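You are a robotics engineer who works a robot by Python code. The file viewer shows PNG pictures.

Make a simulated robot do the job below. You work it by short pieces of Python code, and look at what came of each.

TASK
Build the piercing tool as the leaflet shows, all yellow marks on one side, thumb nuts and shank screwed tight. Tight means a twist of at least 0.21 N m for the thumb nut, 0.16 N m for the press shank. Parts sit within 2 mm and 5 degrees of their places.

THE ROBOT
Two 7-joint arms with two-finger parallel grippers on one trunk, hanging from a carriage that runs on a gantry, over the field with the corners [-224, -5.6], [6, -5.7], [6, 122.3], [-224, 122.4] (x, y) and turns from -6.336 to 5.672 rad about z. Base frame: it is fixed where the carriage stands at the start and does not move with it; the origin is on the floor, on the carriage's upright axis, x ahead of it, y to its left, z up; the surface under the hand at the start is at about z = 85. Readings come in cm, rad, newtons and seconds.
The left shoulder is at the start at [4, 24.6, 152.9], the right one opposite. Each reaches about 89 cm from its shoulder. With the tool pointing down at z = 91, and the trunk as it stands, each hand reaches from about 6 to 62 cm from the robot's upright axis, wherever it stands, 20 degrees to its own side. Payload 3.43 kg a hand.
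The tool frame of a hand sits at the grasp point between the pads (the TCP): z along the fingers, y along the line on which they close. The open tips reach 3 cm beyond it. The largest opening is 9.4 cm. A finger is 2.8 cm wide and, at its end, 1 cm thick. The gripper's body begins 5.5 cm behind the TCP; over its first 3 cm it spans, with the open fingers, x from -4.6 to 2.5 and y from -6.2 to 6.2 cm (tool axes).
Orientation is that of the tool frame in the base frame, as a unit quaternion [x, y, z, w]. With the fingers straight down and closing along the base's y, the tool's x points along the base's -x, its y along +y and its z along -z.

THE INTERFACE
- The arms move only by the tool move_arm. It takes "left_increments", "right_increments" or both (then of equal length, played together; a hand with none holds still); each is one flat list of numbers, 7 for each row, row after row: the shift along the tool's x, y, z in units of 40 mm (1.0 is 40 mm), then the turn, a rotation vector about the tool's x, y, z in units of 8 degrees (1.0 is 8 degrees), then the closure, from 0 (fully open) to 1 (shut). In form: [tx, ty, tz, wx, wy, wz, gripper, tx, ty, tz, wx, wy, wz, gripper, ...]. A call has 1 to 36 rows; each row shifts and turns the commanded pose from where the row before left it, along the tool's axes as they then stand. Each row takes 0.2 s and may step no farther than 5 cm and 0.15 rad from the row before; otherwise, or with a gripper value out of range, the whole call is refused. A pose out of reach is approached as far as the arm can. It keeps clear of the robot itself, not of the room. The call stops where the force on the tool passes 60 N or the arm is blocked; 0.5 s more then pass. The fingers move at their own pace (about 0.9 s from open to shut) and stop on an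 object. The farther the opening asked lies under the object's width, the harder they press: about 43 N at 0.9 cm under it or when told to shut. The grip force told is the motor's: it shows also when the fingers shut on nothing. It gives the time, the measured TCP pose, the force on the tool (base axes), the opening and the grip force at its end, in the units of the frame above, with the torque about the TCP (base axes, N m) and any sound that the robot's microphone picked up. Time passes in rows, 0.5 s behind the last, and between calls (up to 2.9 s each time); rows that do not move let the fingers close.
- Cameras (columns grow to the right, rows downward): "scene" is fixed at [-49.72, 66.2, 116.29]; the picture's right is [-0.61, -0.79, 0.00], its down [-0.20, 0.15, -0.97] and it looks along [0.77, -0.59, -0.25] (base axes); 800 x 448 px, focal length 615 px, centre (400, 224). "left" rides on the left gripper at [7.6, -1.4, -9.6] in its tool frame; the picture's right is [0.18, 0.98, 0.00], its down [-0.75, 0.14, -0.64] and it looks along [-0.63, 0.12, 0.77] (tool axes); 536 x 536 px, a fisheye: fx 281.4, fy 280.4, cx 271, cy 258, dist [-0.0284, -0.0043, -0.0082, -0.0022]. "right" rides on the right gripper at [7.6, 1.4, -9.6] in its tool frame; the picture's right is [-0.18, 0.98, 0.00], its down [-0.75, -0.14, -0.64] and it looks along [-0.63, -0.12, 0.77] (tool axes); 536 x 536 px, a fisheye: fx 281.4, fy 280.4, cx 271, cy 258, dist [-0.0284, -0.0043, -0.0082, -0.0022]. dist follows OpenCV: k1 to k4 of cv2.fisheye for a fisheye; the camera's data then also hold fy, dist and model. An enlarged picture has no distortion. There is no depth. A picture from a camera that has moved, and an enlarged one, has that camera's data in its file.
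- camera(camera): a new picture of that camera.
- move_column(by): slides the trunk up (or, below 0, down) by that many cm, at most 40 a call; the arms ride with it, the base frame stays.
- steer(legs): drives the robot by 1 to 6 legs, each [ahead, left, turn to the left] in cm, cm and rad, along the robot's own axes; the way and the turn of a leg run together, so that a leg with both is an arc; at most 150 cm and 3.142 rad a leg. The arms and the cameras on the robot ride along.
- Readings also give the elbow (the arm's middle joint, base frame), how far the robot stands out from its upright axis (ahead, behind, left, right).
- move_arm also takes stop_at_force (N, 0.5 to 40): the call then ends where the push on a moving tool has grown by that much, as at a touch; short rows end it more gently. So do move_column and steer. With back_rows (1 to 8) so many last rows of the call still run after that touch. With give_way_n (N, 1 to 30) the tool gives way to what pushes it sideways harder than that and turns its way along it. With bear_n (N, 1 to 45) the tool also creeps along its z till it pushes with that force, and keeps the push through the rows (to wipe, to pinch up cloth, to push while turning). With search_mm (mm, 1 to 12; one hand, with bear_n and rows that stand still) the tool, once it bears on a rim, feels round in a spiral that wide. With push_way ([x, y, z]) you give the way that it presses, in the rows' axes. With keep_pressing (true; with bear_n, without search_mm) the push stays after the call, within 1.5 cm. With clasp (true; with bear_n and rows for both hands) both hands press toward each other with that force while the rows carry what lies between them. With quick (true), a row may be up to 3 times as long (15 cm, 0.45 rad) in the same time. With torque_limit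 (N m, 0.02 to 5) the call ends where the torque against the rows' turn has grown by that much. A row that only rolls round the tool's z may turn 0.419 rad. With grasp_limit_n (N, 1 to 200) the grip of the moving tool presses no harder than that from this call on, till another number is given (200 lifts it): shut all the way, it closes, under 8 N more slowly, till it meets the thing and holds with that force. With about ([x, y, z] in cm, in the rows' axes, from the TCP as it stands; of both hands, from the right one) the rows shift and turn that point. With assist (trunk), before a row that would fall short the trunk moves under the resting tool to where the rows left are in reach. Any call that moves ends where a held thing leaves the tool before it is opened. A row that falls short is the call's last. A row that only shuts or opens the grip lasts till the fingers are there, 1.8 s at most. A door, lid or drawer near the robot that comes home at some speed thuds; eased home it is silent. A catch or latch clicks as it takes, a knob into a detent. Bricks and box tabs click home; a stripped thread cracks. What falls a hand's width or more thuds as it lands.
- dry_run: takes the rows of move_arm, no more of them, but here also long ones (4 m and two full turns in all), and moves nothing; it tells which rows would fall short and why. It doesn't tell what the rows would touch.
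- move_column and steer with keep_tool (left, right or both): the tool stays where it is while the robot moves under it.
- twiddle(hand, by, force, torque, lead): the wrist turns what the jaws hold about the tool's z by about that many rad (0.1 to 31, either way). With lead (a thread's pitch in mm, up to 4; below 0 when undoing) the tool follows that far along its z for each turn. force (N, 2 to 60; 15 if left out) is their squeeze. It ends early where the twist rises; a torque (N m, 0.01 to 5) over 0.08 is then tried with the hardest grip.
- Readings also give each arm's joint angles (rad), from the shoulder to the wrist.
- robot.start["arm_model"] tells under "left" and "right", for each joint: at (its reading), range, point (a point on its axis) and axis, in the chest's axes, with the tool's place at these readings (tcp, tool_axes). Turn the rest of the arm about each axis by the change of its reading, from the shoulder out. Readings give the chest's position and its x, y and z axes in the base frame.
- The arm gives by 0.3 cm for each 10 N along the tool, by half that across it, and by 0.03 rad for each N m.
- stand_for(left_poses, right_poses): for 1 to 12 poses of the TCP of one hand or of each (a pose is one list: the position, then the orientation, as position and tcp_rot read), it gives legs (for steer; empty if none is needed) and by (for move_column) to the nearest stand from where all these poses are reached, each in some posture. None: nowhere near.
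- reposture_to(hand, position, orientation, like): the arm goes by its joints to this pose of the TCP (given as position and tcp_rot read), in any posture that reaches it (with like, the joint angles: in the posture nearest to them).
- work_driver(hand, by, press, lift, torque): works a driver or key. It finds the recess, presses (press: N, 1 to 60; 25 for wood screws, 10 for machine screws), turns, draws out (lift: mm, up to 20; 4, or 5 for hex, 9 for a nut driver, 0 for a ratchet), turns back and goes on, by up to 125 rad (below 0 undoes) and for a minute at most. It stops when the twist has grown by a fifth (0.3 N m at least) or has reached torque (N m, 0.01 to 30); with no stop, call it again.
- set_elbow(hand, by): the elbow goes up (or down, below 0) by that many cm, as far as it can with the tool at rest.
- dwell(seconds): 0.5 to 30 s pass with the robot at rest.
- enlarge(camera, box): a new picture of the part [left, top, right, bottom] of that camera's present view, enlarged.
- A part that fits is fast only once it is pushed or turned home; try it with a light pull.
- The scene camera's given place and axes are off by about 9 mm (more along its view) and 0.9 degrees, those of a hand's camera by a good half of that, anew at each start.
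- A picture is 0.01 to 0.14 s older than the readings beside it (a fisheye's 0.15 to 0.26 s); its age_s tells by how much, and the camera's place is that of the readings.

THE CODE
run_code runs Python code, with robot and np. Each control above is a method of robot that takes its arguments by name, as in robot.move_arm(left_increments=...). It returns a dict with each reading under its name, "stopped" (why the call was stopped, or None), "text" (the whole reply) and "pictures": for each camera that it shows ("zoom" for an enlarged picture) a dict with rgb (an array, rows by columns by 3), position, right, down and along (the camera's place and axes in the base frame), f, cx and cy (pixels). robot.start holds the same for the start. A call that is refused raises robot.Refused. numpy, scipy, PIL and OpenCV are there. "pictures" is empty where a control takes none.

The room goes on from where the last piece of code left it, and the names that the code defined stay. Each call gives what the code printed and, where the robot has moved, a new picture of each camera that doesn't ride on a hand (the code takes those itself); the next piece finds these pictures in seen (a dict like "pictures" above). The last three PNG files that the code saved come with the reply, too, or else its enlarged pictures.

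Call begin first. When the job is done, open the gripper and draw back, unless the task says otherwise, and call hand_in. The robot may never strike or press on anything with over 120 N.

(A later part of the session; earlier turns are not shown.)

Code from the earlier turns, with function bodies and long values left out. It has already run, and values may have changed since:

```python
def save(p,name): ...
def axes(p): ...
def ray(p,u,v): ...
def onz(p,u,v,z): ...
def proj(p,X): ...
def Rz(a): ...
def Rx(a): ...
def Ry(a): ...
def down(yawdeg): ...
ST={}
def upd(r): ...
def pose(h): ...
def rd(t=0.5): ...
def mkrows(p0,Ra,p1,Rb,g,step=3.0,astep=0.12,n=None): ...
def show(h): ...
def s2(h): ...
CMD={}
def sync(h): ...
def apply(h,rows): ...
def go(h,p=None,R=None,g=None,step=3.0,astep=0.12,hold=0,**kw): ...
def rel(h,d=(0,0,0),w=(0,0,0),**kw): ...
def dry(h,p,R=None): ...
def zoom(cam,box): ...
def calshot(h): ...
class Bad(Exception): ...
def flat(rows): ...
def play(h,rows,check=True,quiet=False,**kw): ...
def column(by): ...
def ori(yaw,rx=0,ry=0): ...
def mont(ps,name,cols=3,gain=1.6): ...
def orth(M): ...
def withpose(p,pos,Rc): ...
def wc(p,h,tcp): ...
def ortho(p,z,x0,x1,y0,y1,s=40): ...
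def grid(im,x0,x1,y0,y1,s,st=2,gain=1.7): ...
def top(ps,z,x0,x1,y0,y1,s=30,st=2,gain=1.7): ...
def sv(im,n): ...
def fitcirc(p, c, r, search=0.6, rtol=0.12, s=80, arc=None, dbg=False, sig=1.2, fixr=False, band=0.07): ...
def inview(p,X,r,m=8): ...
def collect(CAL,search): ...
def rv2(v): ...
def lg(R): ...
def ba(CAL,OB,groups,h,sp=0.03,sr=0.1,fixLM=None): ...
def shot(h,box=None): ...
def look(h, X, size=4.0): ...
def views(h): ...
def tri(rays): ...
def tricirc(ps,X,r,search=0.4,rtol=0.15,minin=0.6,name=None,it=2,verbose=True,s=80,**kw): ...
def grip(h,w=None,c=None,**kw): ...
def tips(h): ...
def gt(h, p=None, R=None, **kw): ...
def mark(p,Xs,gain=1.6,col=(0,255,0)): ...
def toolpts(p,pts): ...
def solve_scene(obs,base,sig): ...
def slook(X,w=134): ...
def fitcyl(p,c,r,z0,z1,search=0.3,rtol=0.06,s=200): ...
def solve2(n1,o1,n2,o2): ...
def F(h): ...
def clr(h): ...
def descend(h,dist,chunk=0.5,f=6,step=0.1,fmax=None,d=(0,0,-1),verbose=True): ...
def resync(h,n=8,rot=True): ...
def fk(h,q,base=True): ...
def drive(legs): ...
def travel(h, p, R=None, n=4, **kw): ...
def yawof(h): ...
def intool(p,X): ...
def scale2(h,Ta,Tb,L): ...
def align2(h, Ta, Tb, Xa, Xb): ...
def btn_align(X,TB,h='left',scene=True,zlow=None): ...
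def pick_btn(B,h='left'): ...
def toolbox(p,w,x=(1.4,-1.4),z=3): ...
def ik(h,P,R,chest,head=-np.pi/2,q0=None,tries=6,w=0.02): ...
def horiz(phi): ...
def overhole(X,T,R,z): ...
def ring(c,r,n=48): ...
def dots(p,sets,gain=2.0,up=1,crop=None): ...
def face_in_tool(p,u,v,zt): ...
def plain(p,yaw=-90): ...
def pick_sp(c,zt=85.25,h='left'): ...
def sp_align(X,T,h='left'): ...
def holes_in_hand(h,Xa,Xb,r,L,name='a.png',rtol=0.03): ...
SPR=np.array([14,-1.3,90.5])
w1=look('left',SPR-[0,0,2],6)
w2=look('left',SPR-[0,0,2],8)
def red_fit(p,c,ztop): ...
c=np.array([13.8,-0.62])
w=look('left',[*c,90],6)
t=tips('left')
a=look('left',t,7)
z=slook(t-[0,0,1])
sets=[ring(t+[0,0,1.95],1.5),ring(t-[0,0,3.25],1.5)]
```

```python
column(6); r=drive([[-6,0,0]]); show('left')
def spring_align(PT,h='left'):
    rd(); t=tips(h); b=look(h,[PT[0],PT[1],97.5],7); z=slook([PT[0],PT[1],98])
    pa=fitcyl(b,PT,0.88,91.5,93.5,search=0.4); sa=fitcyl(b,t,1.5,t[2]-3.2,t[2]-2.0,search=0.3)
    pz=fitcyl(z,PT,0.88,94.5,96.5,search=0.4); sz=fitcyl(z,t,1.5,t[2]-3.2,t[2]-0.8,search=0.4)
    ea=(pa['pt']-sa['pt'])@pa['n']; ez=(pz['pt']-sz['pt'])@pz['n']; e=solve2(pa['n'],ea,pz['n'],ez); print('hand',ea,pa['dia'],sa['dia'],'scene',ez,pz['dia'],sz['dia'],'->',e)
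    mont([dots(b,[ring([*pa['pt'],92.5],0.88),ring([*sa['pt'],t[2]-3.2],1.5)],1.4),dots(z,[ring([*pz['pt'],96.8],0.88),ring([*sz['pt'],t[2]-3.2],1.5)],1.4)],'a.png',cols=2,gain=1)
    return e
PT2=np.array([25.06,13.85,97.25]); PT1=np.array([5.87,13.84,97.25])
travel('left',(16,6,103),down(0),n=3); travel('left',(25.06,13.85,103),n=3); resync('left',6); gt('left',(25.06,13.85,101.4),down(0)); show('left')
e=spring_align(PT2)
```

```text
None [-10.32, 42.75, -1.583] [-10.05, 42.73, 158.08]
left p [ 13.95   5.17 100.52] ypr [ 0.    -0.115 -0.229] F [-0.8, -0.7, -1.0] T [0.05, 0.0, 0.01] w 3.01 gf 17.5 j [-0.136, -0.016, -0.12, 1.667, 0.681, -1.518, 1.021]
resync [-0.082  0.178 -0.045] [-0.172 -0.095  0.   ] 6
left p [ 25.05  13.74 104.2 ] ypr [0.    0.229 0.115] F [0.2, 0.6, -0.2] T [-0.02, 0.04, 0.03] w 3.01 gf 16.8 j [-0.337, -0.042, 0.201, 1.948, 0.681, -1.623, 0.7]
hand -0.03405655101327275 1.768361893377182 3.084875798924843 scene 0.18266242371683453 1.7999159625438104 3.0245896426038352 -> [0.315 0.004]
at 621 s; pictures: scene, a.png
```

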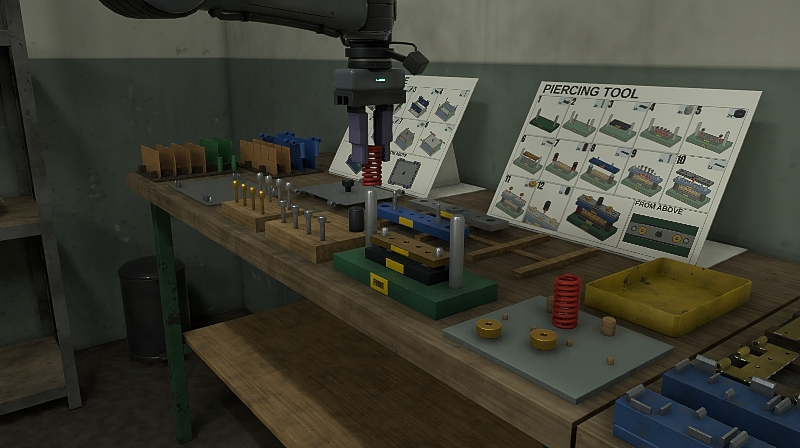

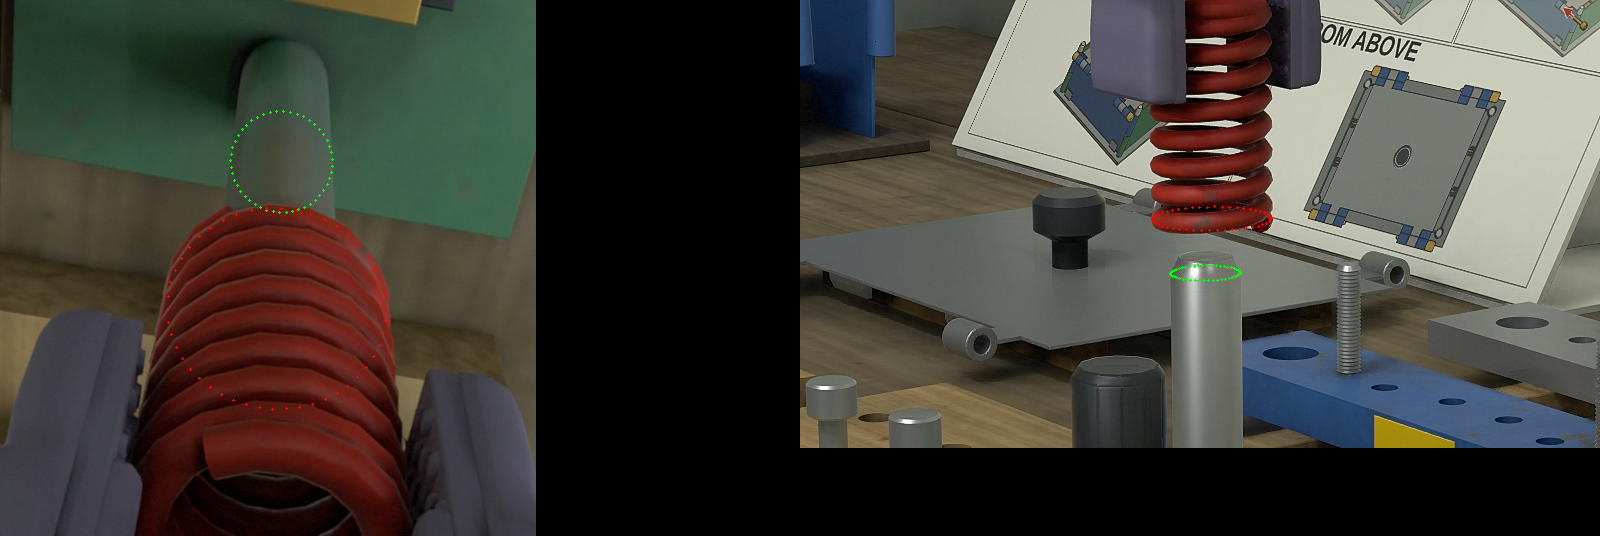

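```python
rel('left',(0.26,0.02,-0.3)); e=spring_align(PT2)
if np.linalg.norm(e)<0.16:
    rel('left',(e[0]*0.6,e[1]*0.6,0))
    r=descend('left',1.5,chunk=0.5,f=4)
    if not r['stopped']: r=descend('left',8.0,chunk=2,step=0.25,f=4)
    if not r['stopped']: r=descend('left',0.9,chunk=0.9,step=0.08,f=4)
z=slook(np.array([25,13.85,92]),150); sv(dots(z,[]),'c.png')
```

```text
hand -0.0022595232167943705 1.7675306135467723 3.084875798924843 scene 0.023596042370710966 1.7999159625438104 3.024591464589321 -> [0.038 0.002]
  tips [ 25.343  13.871 100.6  ] meas [ 25.378  13.746 100.63 ] F [-0.4  0.6 -1.2] T [-0.02, 0.01, 0.02] 
  tips [ 25.343  13.871 100.1  ] meas [ 25.348  13.856 100.13 ] F [-0.5 -0.1 -1.6] T [-0.02, -0.02, 0.0] 
  tips [25.343 13.871 99.6  ] meas [25.248 13.756 99.63 ] F [ 0.  -0.2 -2. ] T [0.0, 0.01, -0.05] 
  tips [25.343 13.871 97.6  ] meas [25.278 13.916 97.54 ] F [ 0.2  0.  -0.9] T [0.02, -0.01, 0.01] 
  tips [25.343 13.871 95.6  ] meas [25.408 13.756 95.63 ] F [-0.2  0.3 -1.3] T [0.02, 0.02, 0.01] 
  tips [25.343 13.871 93.6  ] meas [25.258 13.926 93.63 ] F [-0.2 -0.3 -1.2] T [0.06, 0.0, 0.01] 
  tips [25.343 13.871 91.6  ] meas [25.286 13.892 91.55 ] F [ 0.5  0.3 -2. ] T [-0.03, 0.01, 0.01] 
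  tips [25.343 13.871 91.04 ] meas [25.332 13.826 91.04 ] F [0.5 0.6 0.3] T [0.04, -0.02, 0.0] stopped in row 10 (left hand): the force on the tool changed by as muc
at 639 s; pictures: scene, a.png, c.png
```

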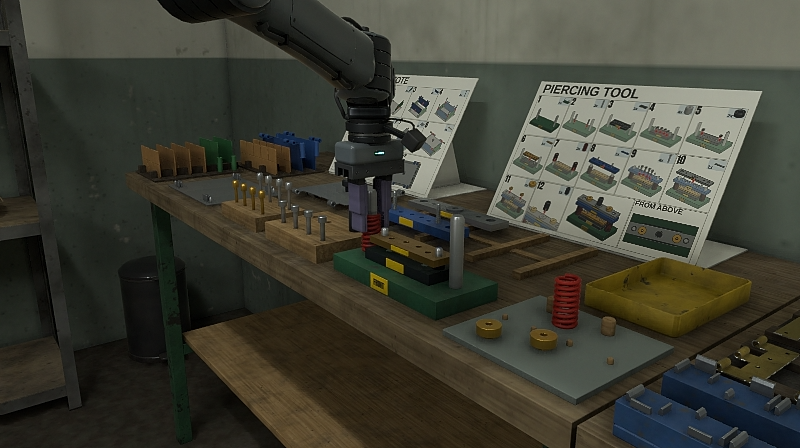

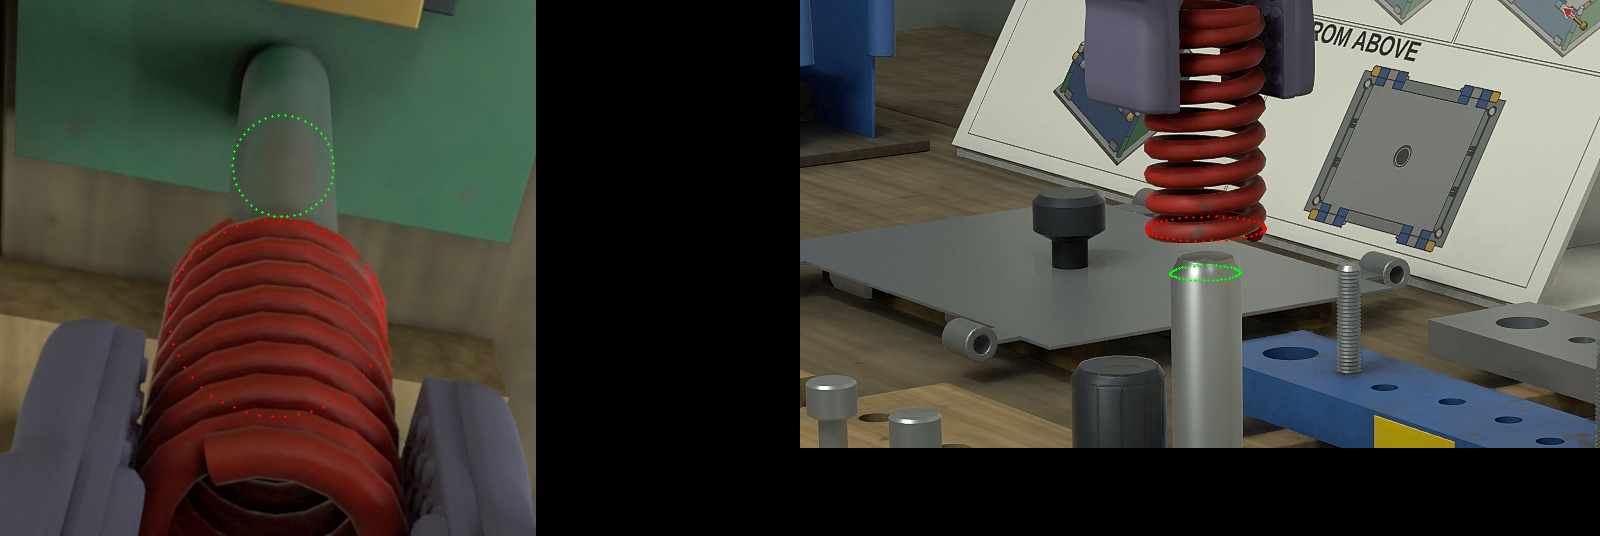

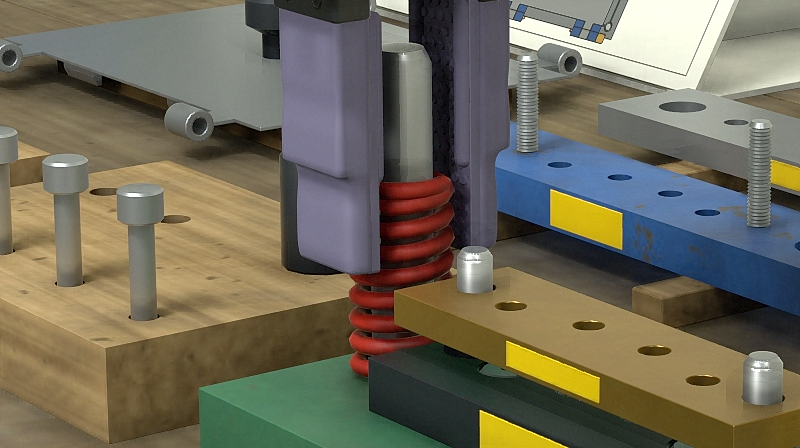

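```python
grip('left',4.4); rel('left',(0,0,9),step=1.5,stop_at_force=5); gt('left',(12,8,100.5),down(-20))
r=drive([[0,-8,0]])
travel('left',(-0.3,9.6,100),down(0),n=3); rd(); SPR=np.array([-7.8,8.7,91.05])
w1=look('left',SPR-[0,0,2],6); o,i=red_fit(w1,SPR,91.05); c=i['c'][:2]
travel('left',(c[0],c[1],93),n=4); resync('left',7); gt('left',(c[0],c[1],92.6),down(0)); rd(); w2=look('left',SPR-[0,0,1],7); o2,i2=red_fit(w2,c,91.1); show('left')
mont([dots(w1,[ring(o['c'],1.5)],1.3),dots(w2,[ring(o2['c'],1.5)],1.3)],'a.png',gain=1,cols=2)
```

```text
None [-18.03, 42.92, -1.585] [-17.97, 42.66, 158.05]
outer [-7.934  8.948 91.05 ] 1.5463857957920792 0.9861111111111112 inner [-7.931  8.955 91.05 ] 1.0425233376577785 0.9861111111111112
resync [ 0.079 -0.038  0.036] [-0.229 -0.002  0.025] 7
outer [-7.547  8.863 91.1  ] 1.5600709967822695 0.625 inner [-7.494  8.886 91.1  ] 1.0397964071484371 0.7916666666666666
left p [-7.97  9.09 95.63] ypr [-0.114  0.115  0.229] F [-0.3, -0.1, -0.5] T [0.02, 0.03, 0.0] w 4.39 gf 0.0 j [-0.155, -0.084, -0.421, 1.499, 0.66, -1.349, 1.344]
at 653 s; pictures: scene, a.png
```

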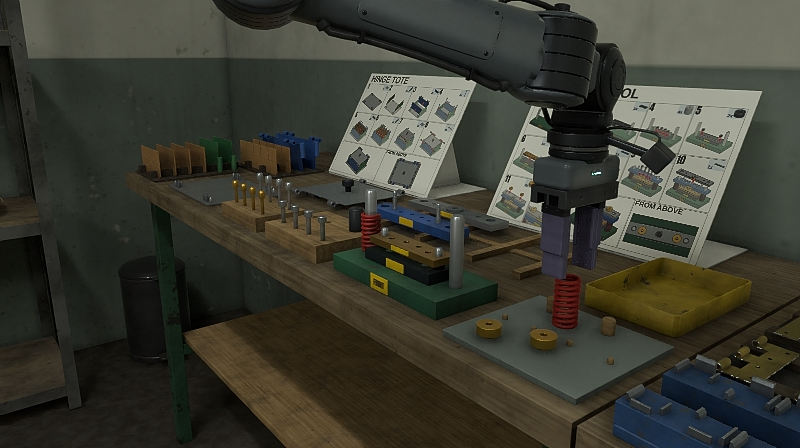

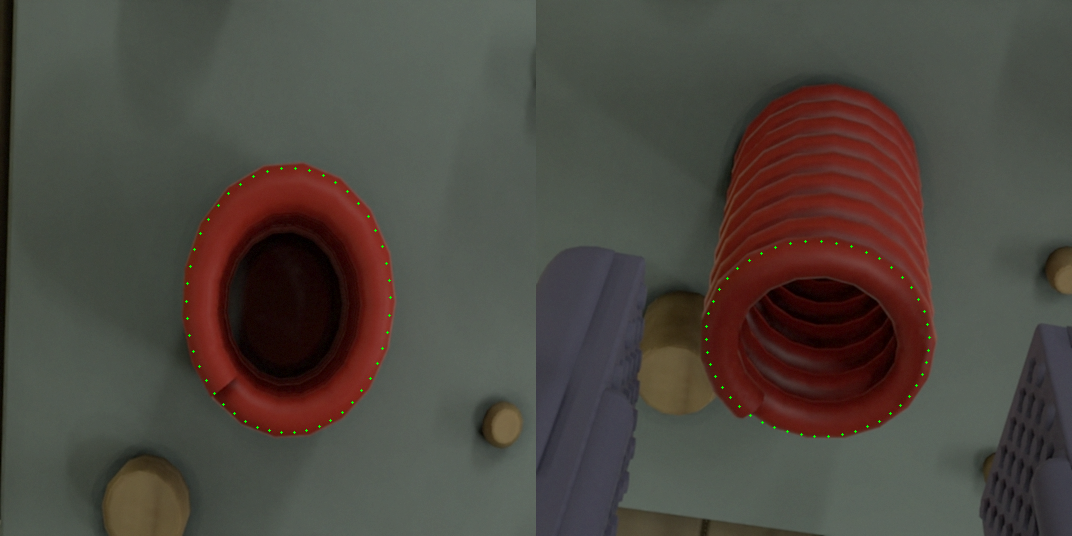

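```python
gt('left',(-7.8,8.88,92.3)); r=descend('left',3.2,chunk=3.5,step=0.3,f=4); grip('left',0,grasp_limit_n=20); rd(); show('left')
rel('left',(0,0,3),step=0.7); gt('left',(-6,9,103)); travel('left',(5.87,13.84,103),n=4); resync('left',6); gt('left',(5.87,13.84,101.3),down(0)); show('left')
e=spring_align(PT1)
```

```text
tips [-7.8   8.88 89.1 ] meas [-7.966  8.952 89.22 ] F [ 0.3  0.5 -0.2] T [0.0, 0.01, -0.03] 
left p [-7.83  9.02 92.14] ypr [0.    0.115 0.229] F [0.3, 0.9, 3.6] T [0.02, -0.04, 0.04] w 3.05 gf 17.1 j [-0.145, -0.147, -0.326, 1.375, 0.578, -1.234, 1.339]
resync [-0.034  0.003 -0.035] [ 0.229  0.153 -0.076] 6
left p [  5.95  13.89 104.24] ypr [-0.115 -0.229  0.   ] F [-0.3, -0.5, -1.7] T [0.0, 0.0, -0.01] w 3.05 gf 17.1 j [-0.365, 0.141, -0.274, 1.981, 0.848, -1.604, 1.04]
hand 0.04594344898672598 1.7882311281342291 3.1633464074825497 scene 0.08523286166561558 1.7998795293729801 2.949426312281508 -> [0.067 0.054]
at 666 s; pictures: scene, a.png
```

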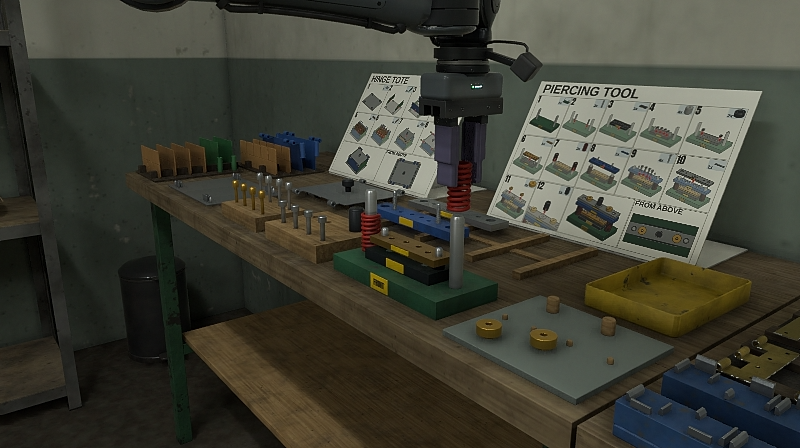

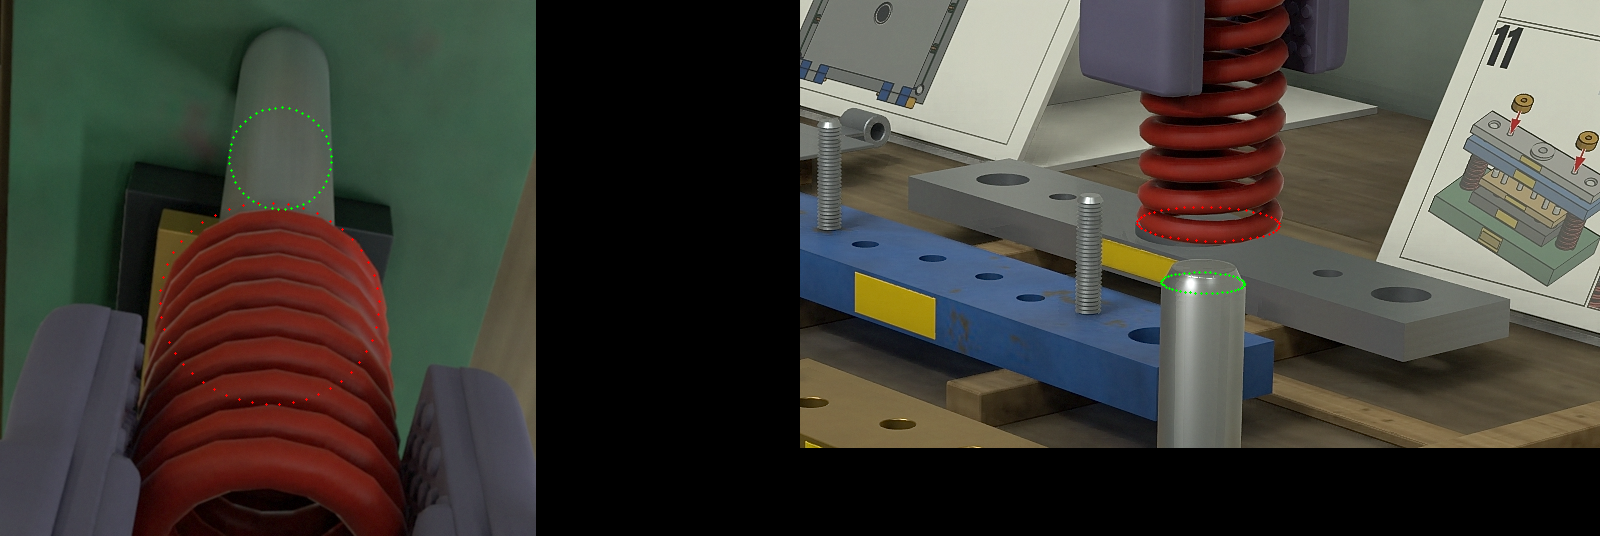

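```python
rel('left',(0.11,0.03,-0.2))
r=descend('left',1.5,chunk=0.5,f=4)
if not r['stopped']: r=descend('left',8.0,chunk=2,step=0.25,f=4)
if not r['stopped']: r=descend('left',0.9,chunk=0.9,step=0.08,f=4)
if tips('left')[2]<91.4:
    grip('left',4.4); rel('left',(0,0,9),step=1.5,stop_at_force=5)
z=slook(np.array([15.5,13.85,92]),180); sv(dots(z,[]),'c.png')
```

```text
tips [  5.98  13.87 100.6 ] meas [  6.022  14.    100.6  ] F [-0.5 -0.5 -1.8] T [0.04, -0.02, 0.02] 
  tips [  5.98  13.87 100.1 ] meas [  5.962  13.9   100.21 ] F [ 0.  -0.8 -1.8] T [-0.02, -0.01, 0.01] 
  tips [ 5.98 13.87 99.6 ] meas [ 6.002 13.93  99.6  ] F [-0.8  0.2 -1. ] T [-0.03, -0.03, -0.02] 
  tips [ 5.98 13.87 97.6 ] meas [ 5.982 13.93  97.67 ] F [ 0.  -0.3 -0.9] T [0.02, 0.03, -0.01] 
  tips [ 5.98 13.87 95.6 ] meas [ 5.912 13.82  95.56 ] F [-0.9  0.3 -1.6] T [0.02, 0.02, -0.01] 
  tips [ 5.98 13.87 93.6 ] meas [ 6.042 14.02  93.58 ] F [-0.1  0.8 -1.1] T [-0.01, 0.0, -0.01] 
  tips [ 5.98 13.87 91.6 ] meas [ 6.072 13.98  91.74 ] F [ 0.  -0.1 -1. ] T [0.0, -0.03, 0.02] 
  tips [ 5.98 13.87 90.76] meas [ 6.052 13.91  90.76 ] F [0.1 0.1 1. ] T [0.0, 0.01, 0.0] stopped in row 13 (left hand): the force on the tool changed by as muc
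at 689 s; pictures: scene, c.png
```

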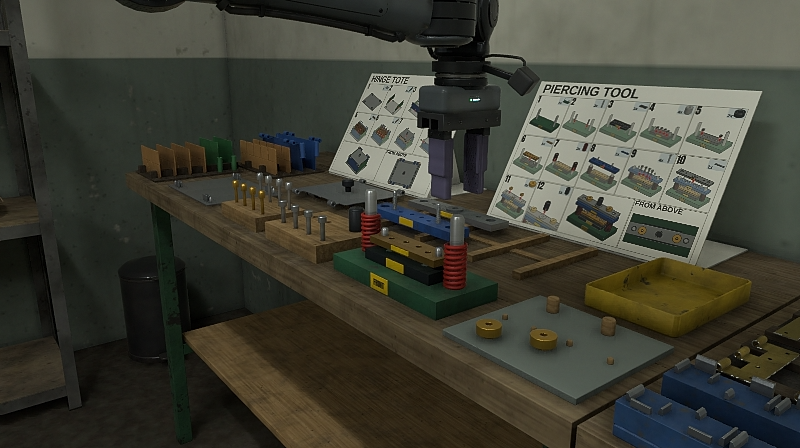

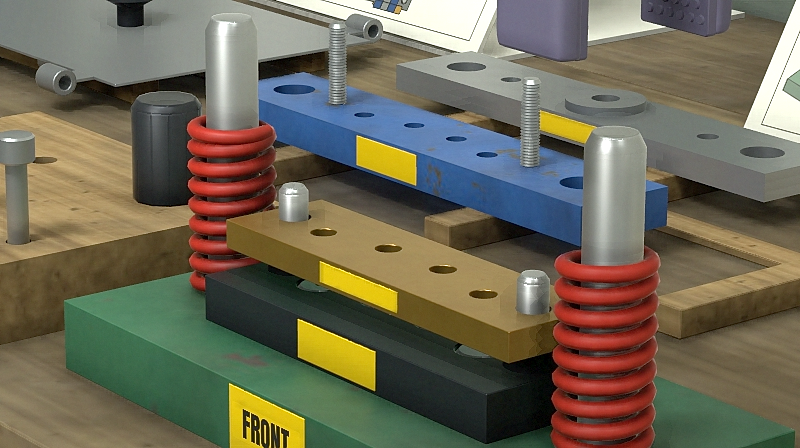

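```python
gt('left',(6,8,103)); r=drive([[2,14,0]]); column(-3); grip('left',6.4); show('left')
travel('left',(36.5,-4.2,99),down(0),n=4); travel('left',(36.5,-4.2,93),n=3); resync('left',7); gt('left',(36.5,-4.2,92.5),down(0)); rd(); show('left')
Ba=np.array([26.92,-4.15,87.85]); Bb=Ba+[19.2,0,0]
a=look('left',Ba,4.5); b=look('left',Bb,4.5); f=shot('left')
o0=fitcirc(a,Ba,0.92,search=0.4,rtol=0.03,band=0.04); o5=fitcirc(b,Bb,0.92,search=0.5,rtol=0.03,band=0.04); print(o0,o5,np.linalg.norm(o5['c']-o0['c']))
mont([dots(a,[ring(o0['c'],o0['r'])]),dots(b,[ring(o5['c'],o5['r'])]),f],'c.png',gain=1)
```

```text
None [-4.23, 40.69, -1.589] [-4.1, 40.54, 158.04]
left p [ 19.67   5.97 103.28] ypr [-0.115 -0.229  0.   ] F [-1.0, 0.2, 0.5] T [-0.01, -0.01, 0.0] w 6.42 gf 0.1 j [-0.209, 0.154, -0.26, 1.911, 0.731, -1.702, 1.141]
resync [-0.176  0.155 -0.021] [-0.016 -0.131 -0.205] 7
left p [36.61 -4.17 95.68] ypr [-0.229 -0.229 -0.114] F [0.5, -0.3, 0.5] T [-0.01, -0.01, 0.0] w 6.42 gf 0.0 j [0.19, 0.002, 0.374, 1.265, 0.499, -1.422, 0.719]
{'c': array([26.909, -4.157, 87.85 ]), 'r': np.float64(0.9371965647197188), 'inl': np.float64(0.9305555555555556), 'score': np.float64(1.0524256653470059)} {'c': array([46.091, -4.112, 87.85 ]), 'r': np.float64(0.9288050555659586), 'inl': np.float64(0.6666666666666666), 'score': np.float64(0.6501415188394116)} 19.181792603098046
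at 701 s; pictures: scene, c.png
```

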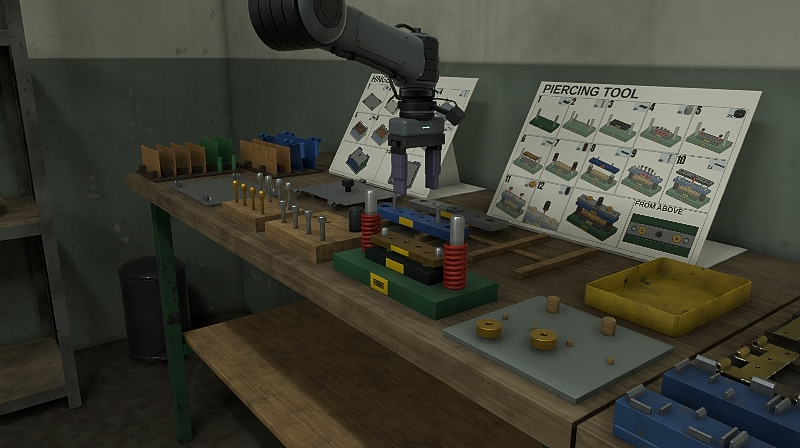

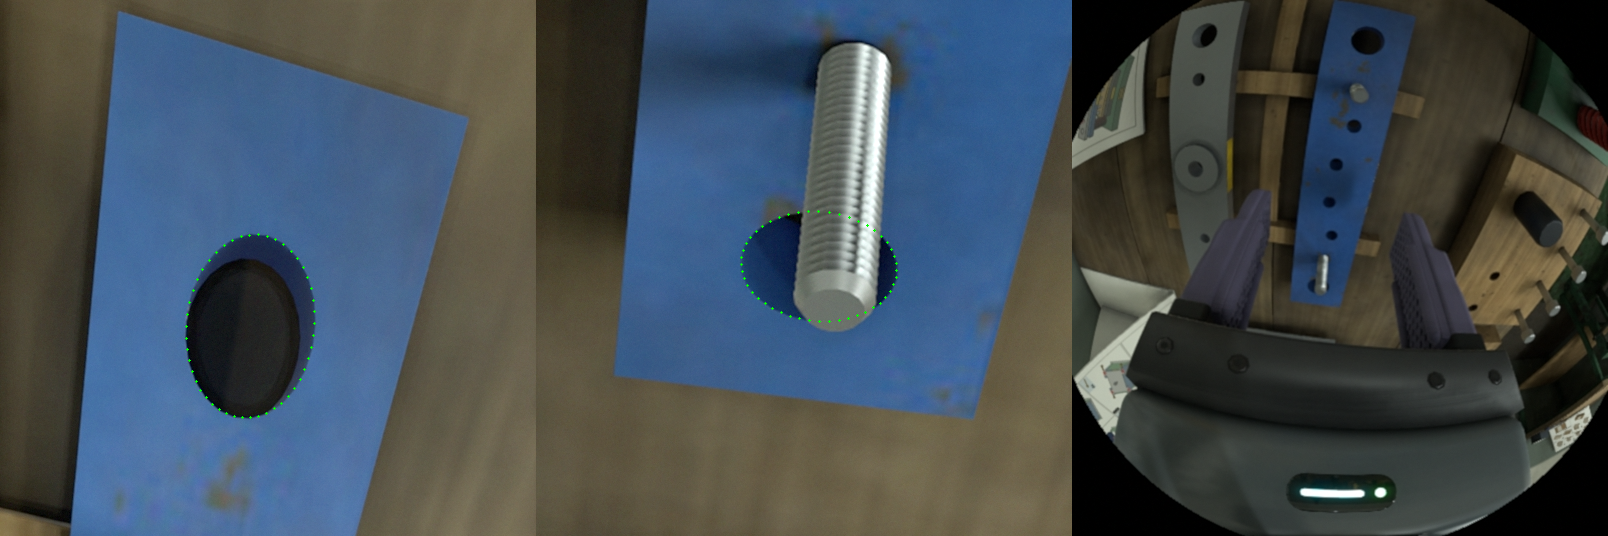

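```python
c=(o0['c']+o5['c'])/2; d=o5['c']-o0['c']; yaw=np.degrees(np.arctan2(d[1],d[0])); print(c,yaw)
gt('left',(c[0],c[1],88.5),down(yaw)); r=descend('left',2.25,chunk=2.3,step=0.25,f=5)
grip('left',0,grasp_limit_n=200); rd(); show('left')
rel('left',(0,0,1),step=0.25); rd(); show('left'); rel('left',(0,0,4),step=1); rd(); show('left')
tp=dict(tcp=CMD['left'])
Ta,Tb=holes_in_hand('left',*toolpts(tp,[[4.1,0.3,1.35],[-4.1,0.3,1.35]]),0.43,8.2); print(Ta,Tb)
Xn=toolpts(tp,[9.6,0,(Ta[2]+Tb[2])/2]); a=look('left',Xn,4.5); on=fitcirc(a,Xn,0.935,search=0.4,rtol=0.03,band=0.04); print(intool(a,on['c']),on); sv(dots(a,[ring(on['c'],on['r'])]),'b.png')
```

```text
[36.5   -4.135 87.85 ] 0.13397213227387683
  tips [36.5   -4.135 86.25 ] meas [36.488 -4.128 86.14 ] F [-0.4 -0.5 -0.4] T [-0.01, 0.01, 0.02] 
left p [36.47 -4.19 89.19] ypr [0.459 0.228 0.345] F [0.0, 0.6, -0.2] T [-0.2, 0.37, 0.05] w 4.58 gf 42.8 j [0.279, -0.01, 0.494, 0.991, 0.405, -1.211, 0.735]
left p [36.43 -4.22 90.09] ypr [0.459 0.228 0.345] F [-0.6, -0.1, -13.4] T [0.01, 0.01, 0.02] w 4.57 gf 42.6 j [0.264, -0.014, 0.475, 1.04, 0.426, -1.25, 0.726]
left p [36.49 -4.25 94.23] ypr [0.459 0.228 0.345] F [0.9, 0.0, -12.6] T [0.02, -0.01, -0.01] w 4.57 gf 42.7 j [0.218, -0.003, 0.405, 1.201, 0.492, -1.386, 0.709]
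[4.085 0.327 1.35 ] [-4.156  0.318  1.35 ] 8.240602823323478 1.0 1.0 0.43750351114625613 0.43760698229749445
[4.102 0.321 1.298] [-4.098  0.312  1.298]
[9.583 0.027 1.298] {'c': array([26.917, -4.13 , 92.952]), 'r': np.float64(0.9297780964133123), 'inl': np.float64(1.0), 'score': np.float64(0.7982130519190574)}
at 711 s; pictures: scene, a.png, b.png
```

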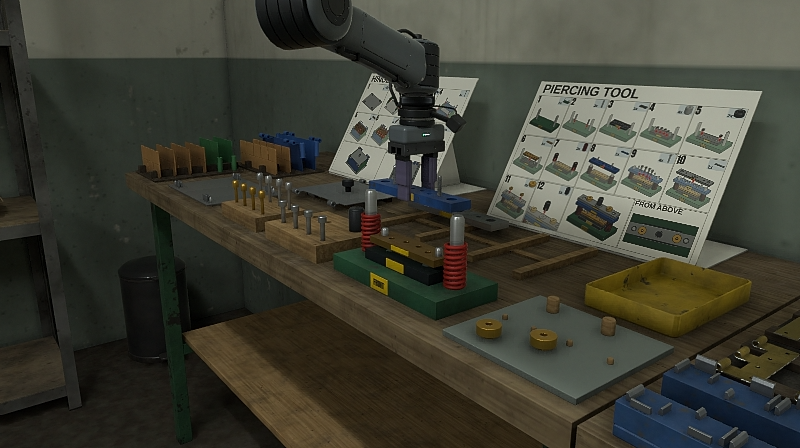

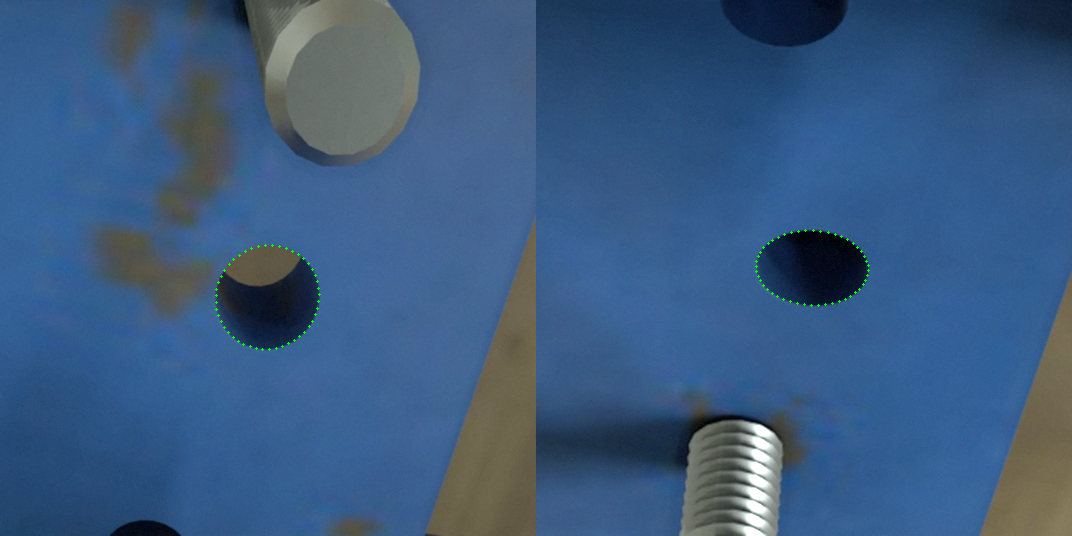

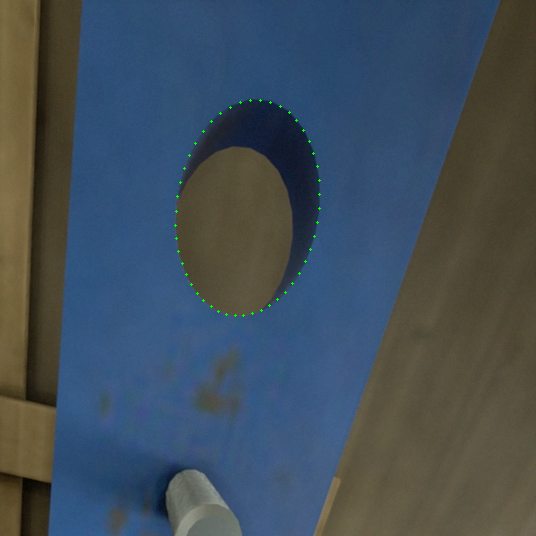

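```python
T0=np.array([9.59,0.027,1.3]); T5=np.array([-9.61,0.008,1.3])
column(4); gt('left',(36.5,-4,99.5),step=1.5); travel('left',(15.47,0,99.5),down(0),n=4,step=2); travel('left',(15.47,9.7,99.5),n=3,step=1.5); resync('left',7,rot=False); gt('left',(15.47,9.7,98.2),step=1); rd(); show('left')
a=look('left',PT1,4); b=look('left',PT2,4.5)
g0=fitcirc(a,PT1,0.62,search=0.4,s=80,band=0.04,rtol=0.12); g5=fitcirc(b,PT2,0.66,search=0.5,s=80,band=0.04,rtol=0.12)
for g_ in(g0,g5): print(g_['c'],g_['r'],g_['inl'])
mont([dots(a,[ring(g0['c'],g0['r']),ring(g0['c']-[0,0,0.45],0.9)],1.3),dots(b,[ring(g5['c'],g5['r']),ring(g5['c']-[0,0,0.45],0.9)],1.3)],'a.png',cols=2,gain=1)
for p_,X in ((a,PT1),(b,PT2)):
    oc=fitcyl(p_,X,0.9,96.0,96.7); print(oc['n'],oc['off'],oc['dia'])
```

```text
resync [ 0.051 -0.147  0.06 ] [0. 0. 0.] 7
left p [ 15.35   9.73 101.02] ypr [0.459 0.228 0.345] F [1.3, -0.3, -14.0] T [-0.01, 0.03, 0.02] w 4.57 gf 43.0 j [-0.281, 0.016, -0.3, 1.787, 0.873, -1.487, 1.012]
[ 6.138 13.87  97.25 ] 0.6460895127379899 0.875
[25.46  13.736 97.25 ] 0.6615726583385592 0.7222222222222222
[-0.934 -0.358] -0.27507743571589205 1.8195716166238425
[-0.283  0.959] -0.07613013387988365 1.6878805211531807
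at 722 s; pictures: scene, a.png
```

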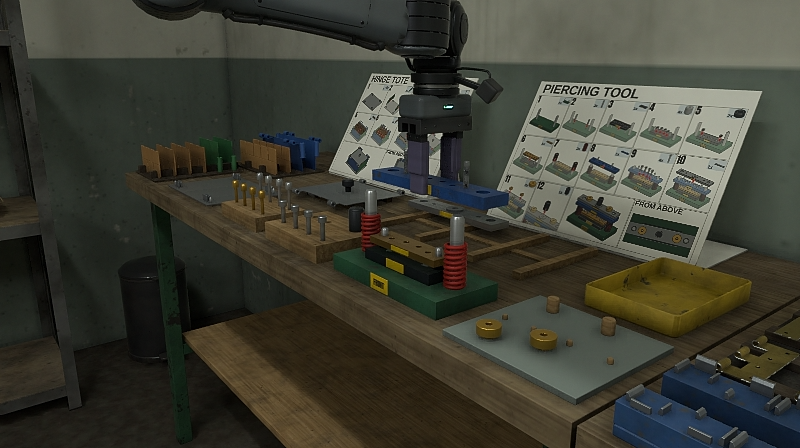

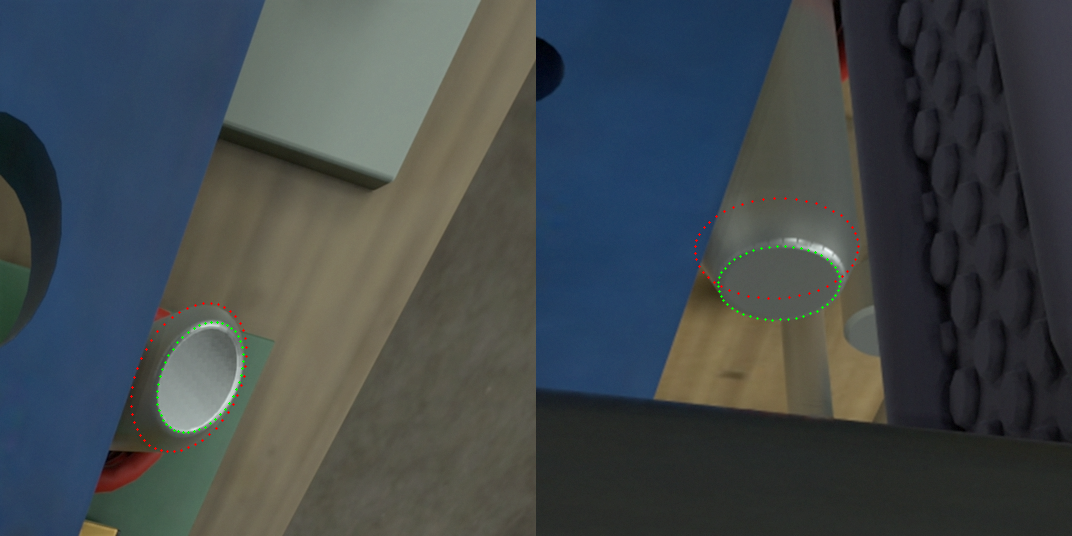

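```python
def scalew(p,Xa,Xb,L):
    cam=p['position']; k=L/np.linalg.norm(Xb-Xa); return cam+(Xa-cam)*k,cam+(Xb-cam)*k
Xa,Xb=scalew(a,g0['c'],g5['c'],19.2); print(Xa,Xb)
p,R=align2('left',T0,T5,Xa,Xb)
go('left',p,R,step=1); rel('left',(0,0,-0.65),step=0.2,stop_at_force=4); rd(); show('left')
def plate_check(T0,T5,th,ztop,rp,rh):
    X0,X5=toolpts(dict(tcp=CMD['left']),[T0,T5]); a=look('left',X0-[0,0,1],4.0)
    ims=[dots(a,[ring(X0,rh),ring(X0-[0,0,th],rh),ring([X0[0],X0[1],ztop],rp)],1.5)]
    for PT,Xh in ((PT1,X0),(PT2,X5)):
        z=slook([PT[0],PT[1],97.5]); oh=fitcirc(z,Xh,rh,search=0.45,rtol=0.04); pz=fitcyl(z,PT,0.9,94.8,95.8,search=0.3)
        print('scene post-hole',(pz['pt']-oh['c'][:2])@pz['n'],oh['inl'],pz['dia'])
        ims.append(dots(z,[ring(oh['c'],rh),ring([*pz['pt'],oh['c'][2]],0.9),ring([*pz['pt'],95.5],0.9)],1.5,up=2,crop=([PT[0],PT[1],97.5],268)))
    mont(ims,'a.png',gain=1)
plate_check(T0,T5,1.6,Xa[2],0.63,0.935)
```

```text
[ 6.148 13.838 97.333] [25.348 13.705 97.333]
turn -0.340685427066731 shift [0.268 4.054]
left p [ 15.66  13.67 100.57] ypr [-0.228  0.23   0.343] F [-0.4, 0.2, -12.3] T [0.0, 0.0, 0.0] w 4.57 gf 43.1 j [-0.401, -0.012, -0.269, 1.855, 0.857, -1.422, 0.974]
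scene post-hole -0.279127421751404 0.25 1.7998739910149635
scene post-hole 0.060826037331329345 0.6944444444444444 1.8099116108193136
at 726 s; pictures: scene, a.png
```

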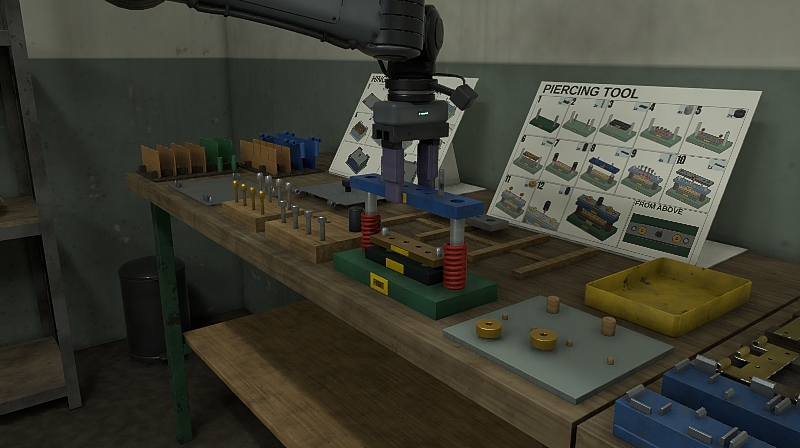

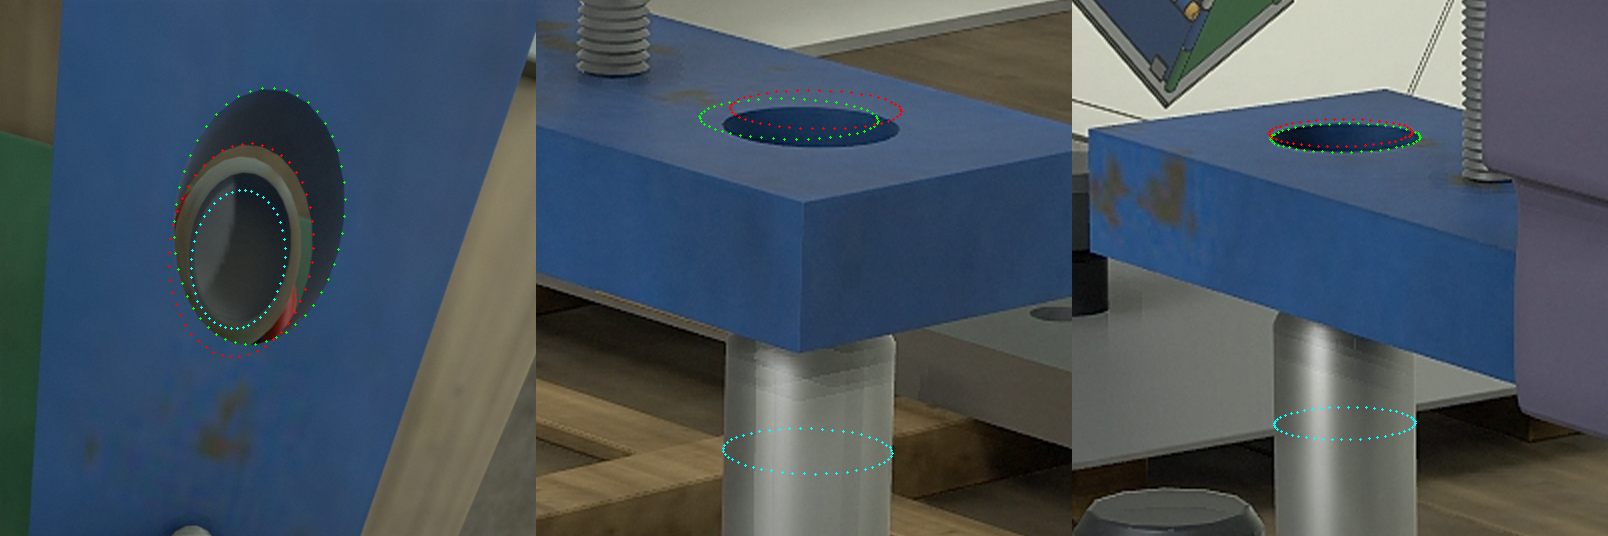

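```python
rel('left',(-0.07,0.04,0),w=np.radians([0,0.3,0.25]))
r=descend('left',4.6,chunk=0.5,f=7)
z=slook(np.array([15.5,13.85,93]),180); sv(dots(z,[],1.5),'c.png')
```

```text
tips [15.652 13.794 97.05 ] meas [15.616 13.92  97.   ] F [  0.   -0.5 -13.7] T [-0.04, 0.0, 0.02] 
  tips [15.652 13.794 96.55 ] meas [15.556 13.686 96.53 ] F [  0.    1.8 -13.1] T [0.03, -0.01, -0.04] 
  tips [15.652 13.794 96.05 ] meas [15.496 13.816 96.07 ] F [  0.    1.7 -13.2] T [0.04, -0.05, -0.09] 
  tips [15.652 13.794 95.55 ] meas [15.526 13.84  95.5  ] F [  0.2  -0.1 -14.2] T [0.06, 0.01, -0.02] 
  tips [15.652 13.794 95.05 ] meas [15.526 13.836 95.   ] F [ -0.2   0.7 -12.6] T [0.01, 0.02, -0.06] 
  tips [15.652 13.794 94.55 ] meas [15.596 13.87  94.49 ] F [ -0.8   0.6 -13.3] T [0.02, -0.01, 0.01] 
  tips [15.652 13.794 94.05 ] meas [15.55  13.786 94.11 ] F [ -0.2   2.2 -12.8] T [0.08, 0.04, -0.1] 
  tips [15.652 13.794 93.55 ] meas [15.512 13.84  93.53 ] F [-1.4  3.3 -8.5] T [0.24, -0.62, -0.03] 
  tips [15.652 13.794 93.54 ] meas [15.466 13.816 93.54 ] F [ -1.    1.2 -12.6] T [0.01, 0.01, -0.14] stopped in row 3 (left hand): the force on the tool changed by as much
at 740 s; pictures: scene, c.png
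```

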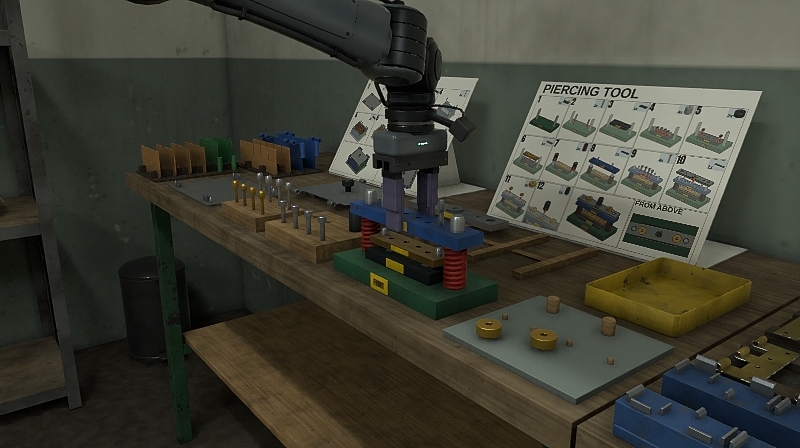

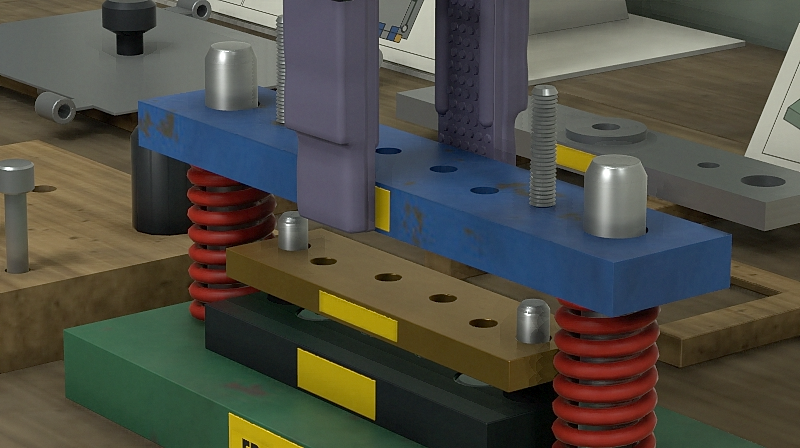

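```python
for k in range(5):
    rel('left',(0,0,-0.1),hold=2); print(F('left'),ST['left_wrist_torque'],ST['left_position'])
    if F('left')[2]>-3: break
grip('left',6.4); rd(); rel('left',(0,0,6.5),step=1,stop_at_force=5); rd()
z=slook(np.array([15.5,13.85,93]),180); sv(dots(z,[],1.5),'c.png')
clr('left'); travel('left',(15.5,6.5,102),down(-90),n=6); resync('left',6); gt('left',(15.5,6.5,102),down(-90)); rd()
PH0=[np.array([15.465+dx,13.85+dy,95.15]) for dx,dy in ((-4.1,0.3),(-1.4,-0.3),(1.4,-0.3),(4.1,0.3))]
W=[look('left',X,3) for X in PH0]
for p_,X in zip(W,PH0): o=fitcirc(p_,X,0.435,search=0.3,rtol=0.04); print(o['c'],o['c']-X,o['r'],o['inl'])
mont([dots(w,[],1.6) for w in W[:3]],'a.png',gain=1)
```

```text
[ 1.4  3.1 -9. ] [0.01, 0.23, -0.21] [15.48, 13.81, 96.53]
[ 2.4  1.7 -7.2] [0.06, 0.46, -0.12] [15.48, 13.81, 96.53]
[ 2.3  4.2 -4.4] [0.08, 0.54, -0.25] [15.49, 13.81, 96.53]
[-1.   8.3  2.8] [-0.04, -0.61, -0.07] [15.49, 13.81, 96.53]
resync [-0.04  -0.07  -0.027] [-0.014  0.108  0.203] 6
[11.369 14.083 95.15 ] [ 0.004 -0.067  0.   ] 0.43473955569144207 1.0
[14.078 13.489 95.15 ] [ 0.013 -0.061  0.   ] 0.4352707354768112 0.9305555555555556
[16.885 13.496 95.15 ] [ 0.02  -0.054  0.   ] 0.4344864366517144 0.9722222222222222
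[19.594 14.105 95.15 ] [ 0.029 -0.045  0.   ] 0.43456335292139514 1.0
at 756 s; pictures: scene, c.png, a.png
```

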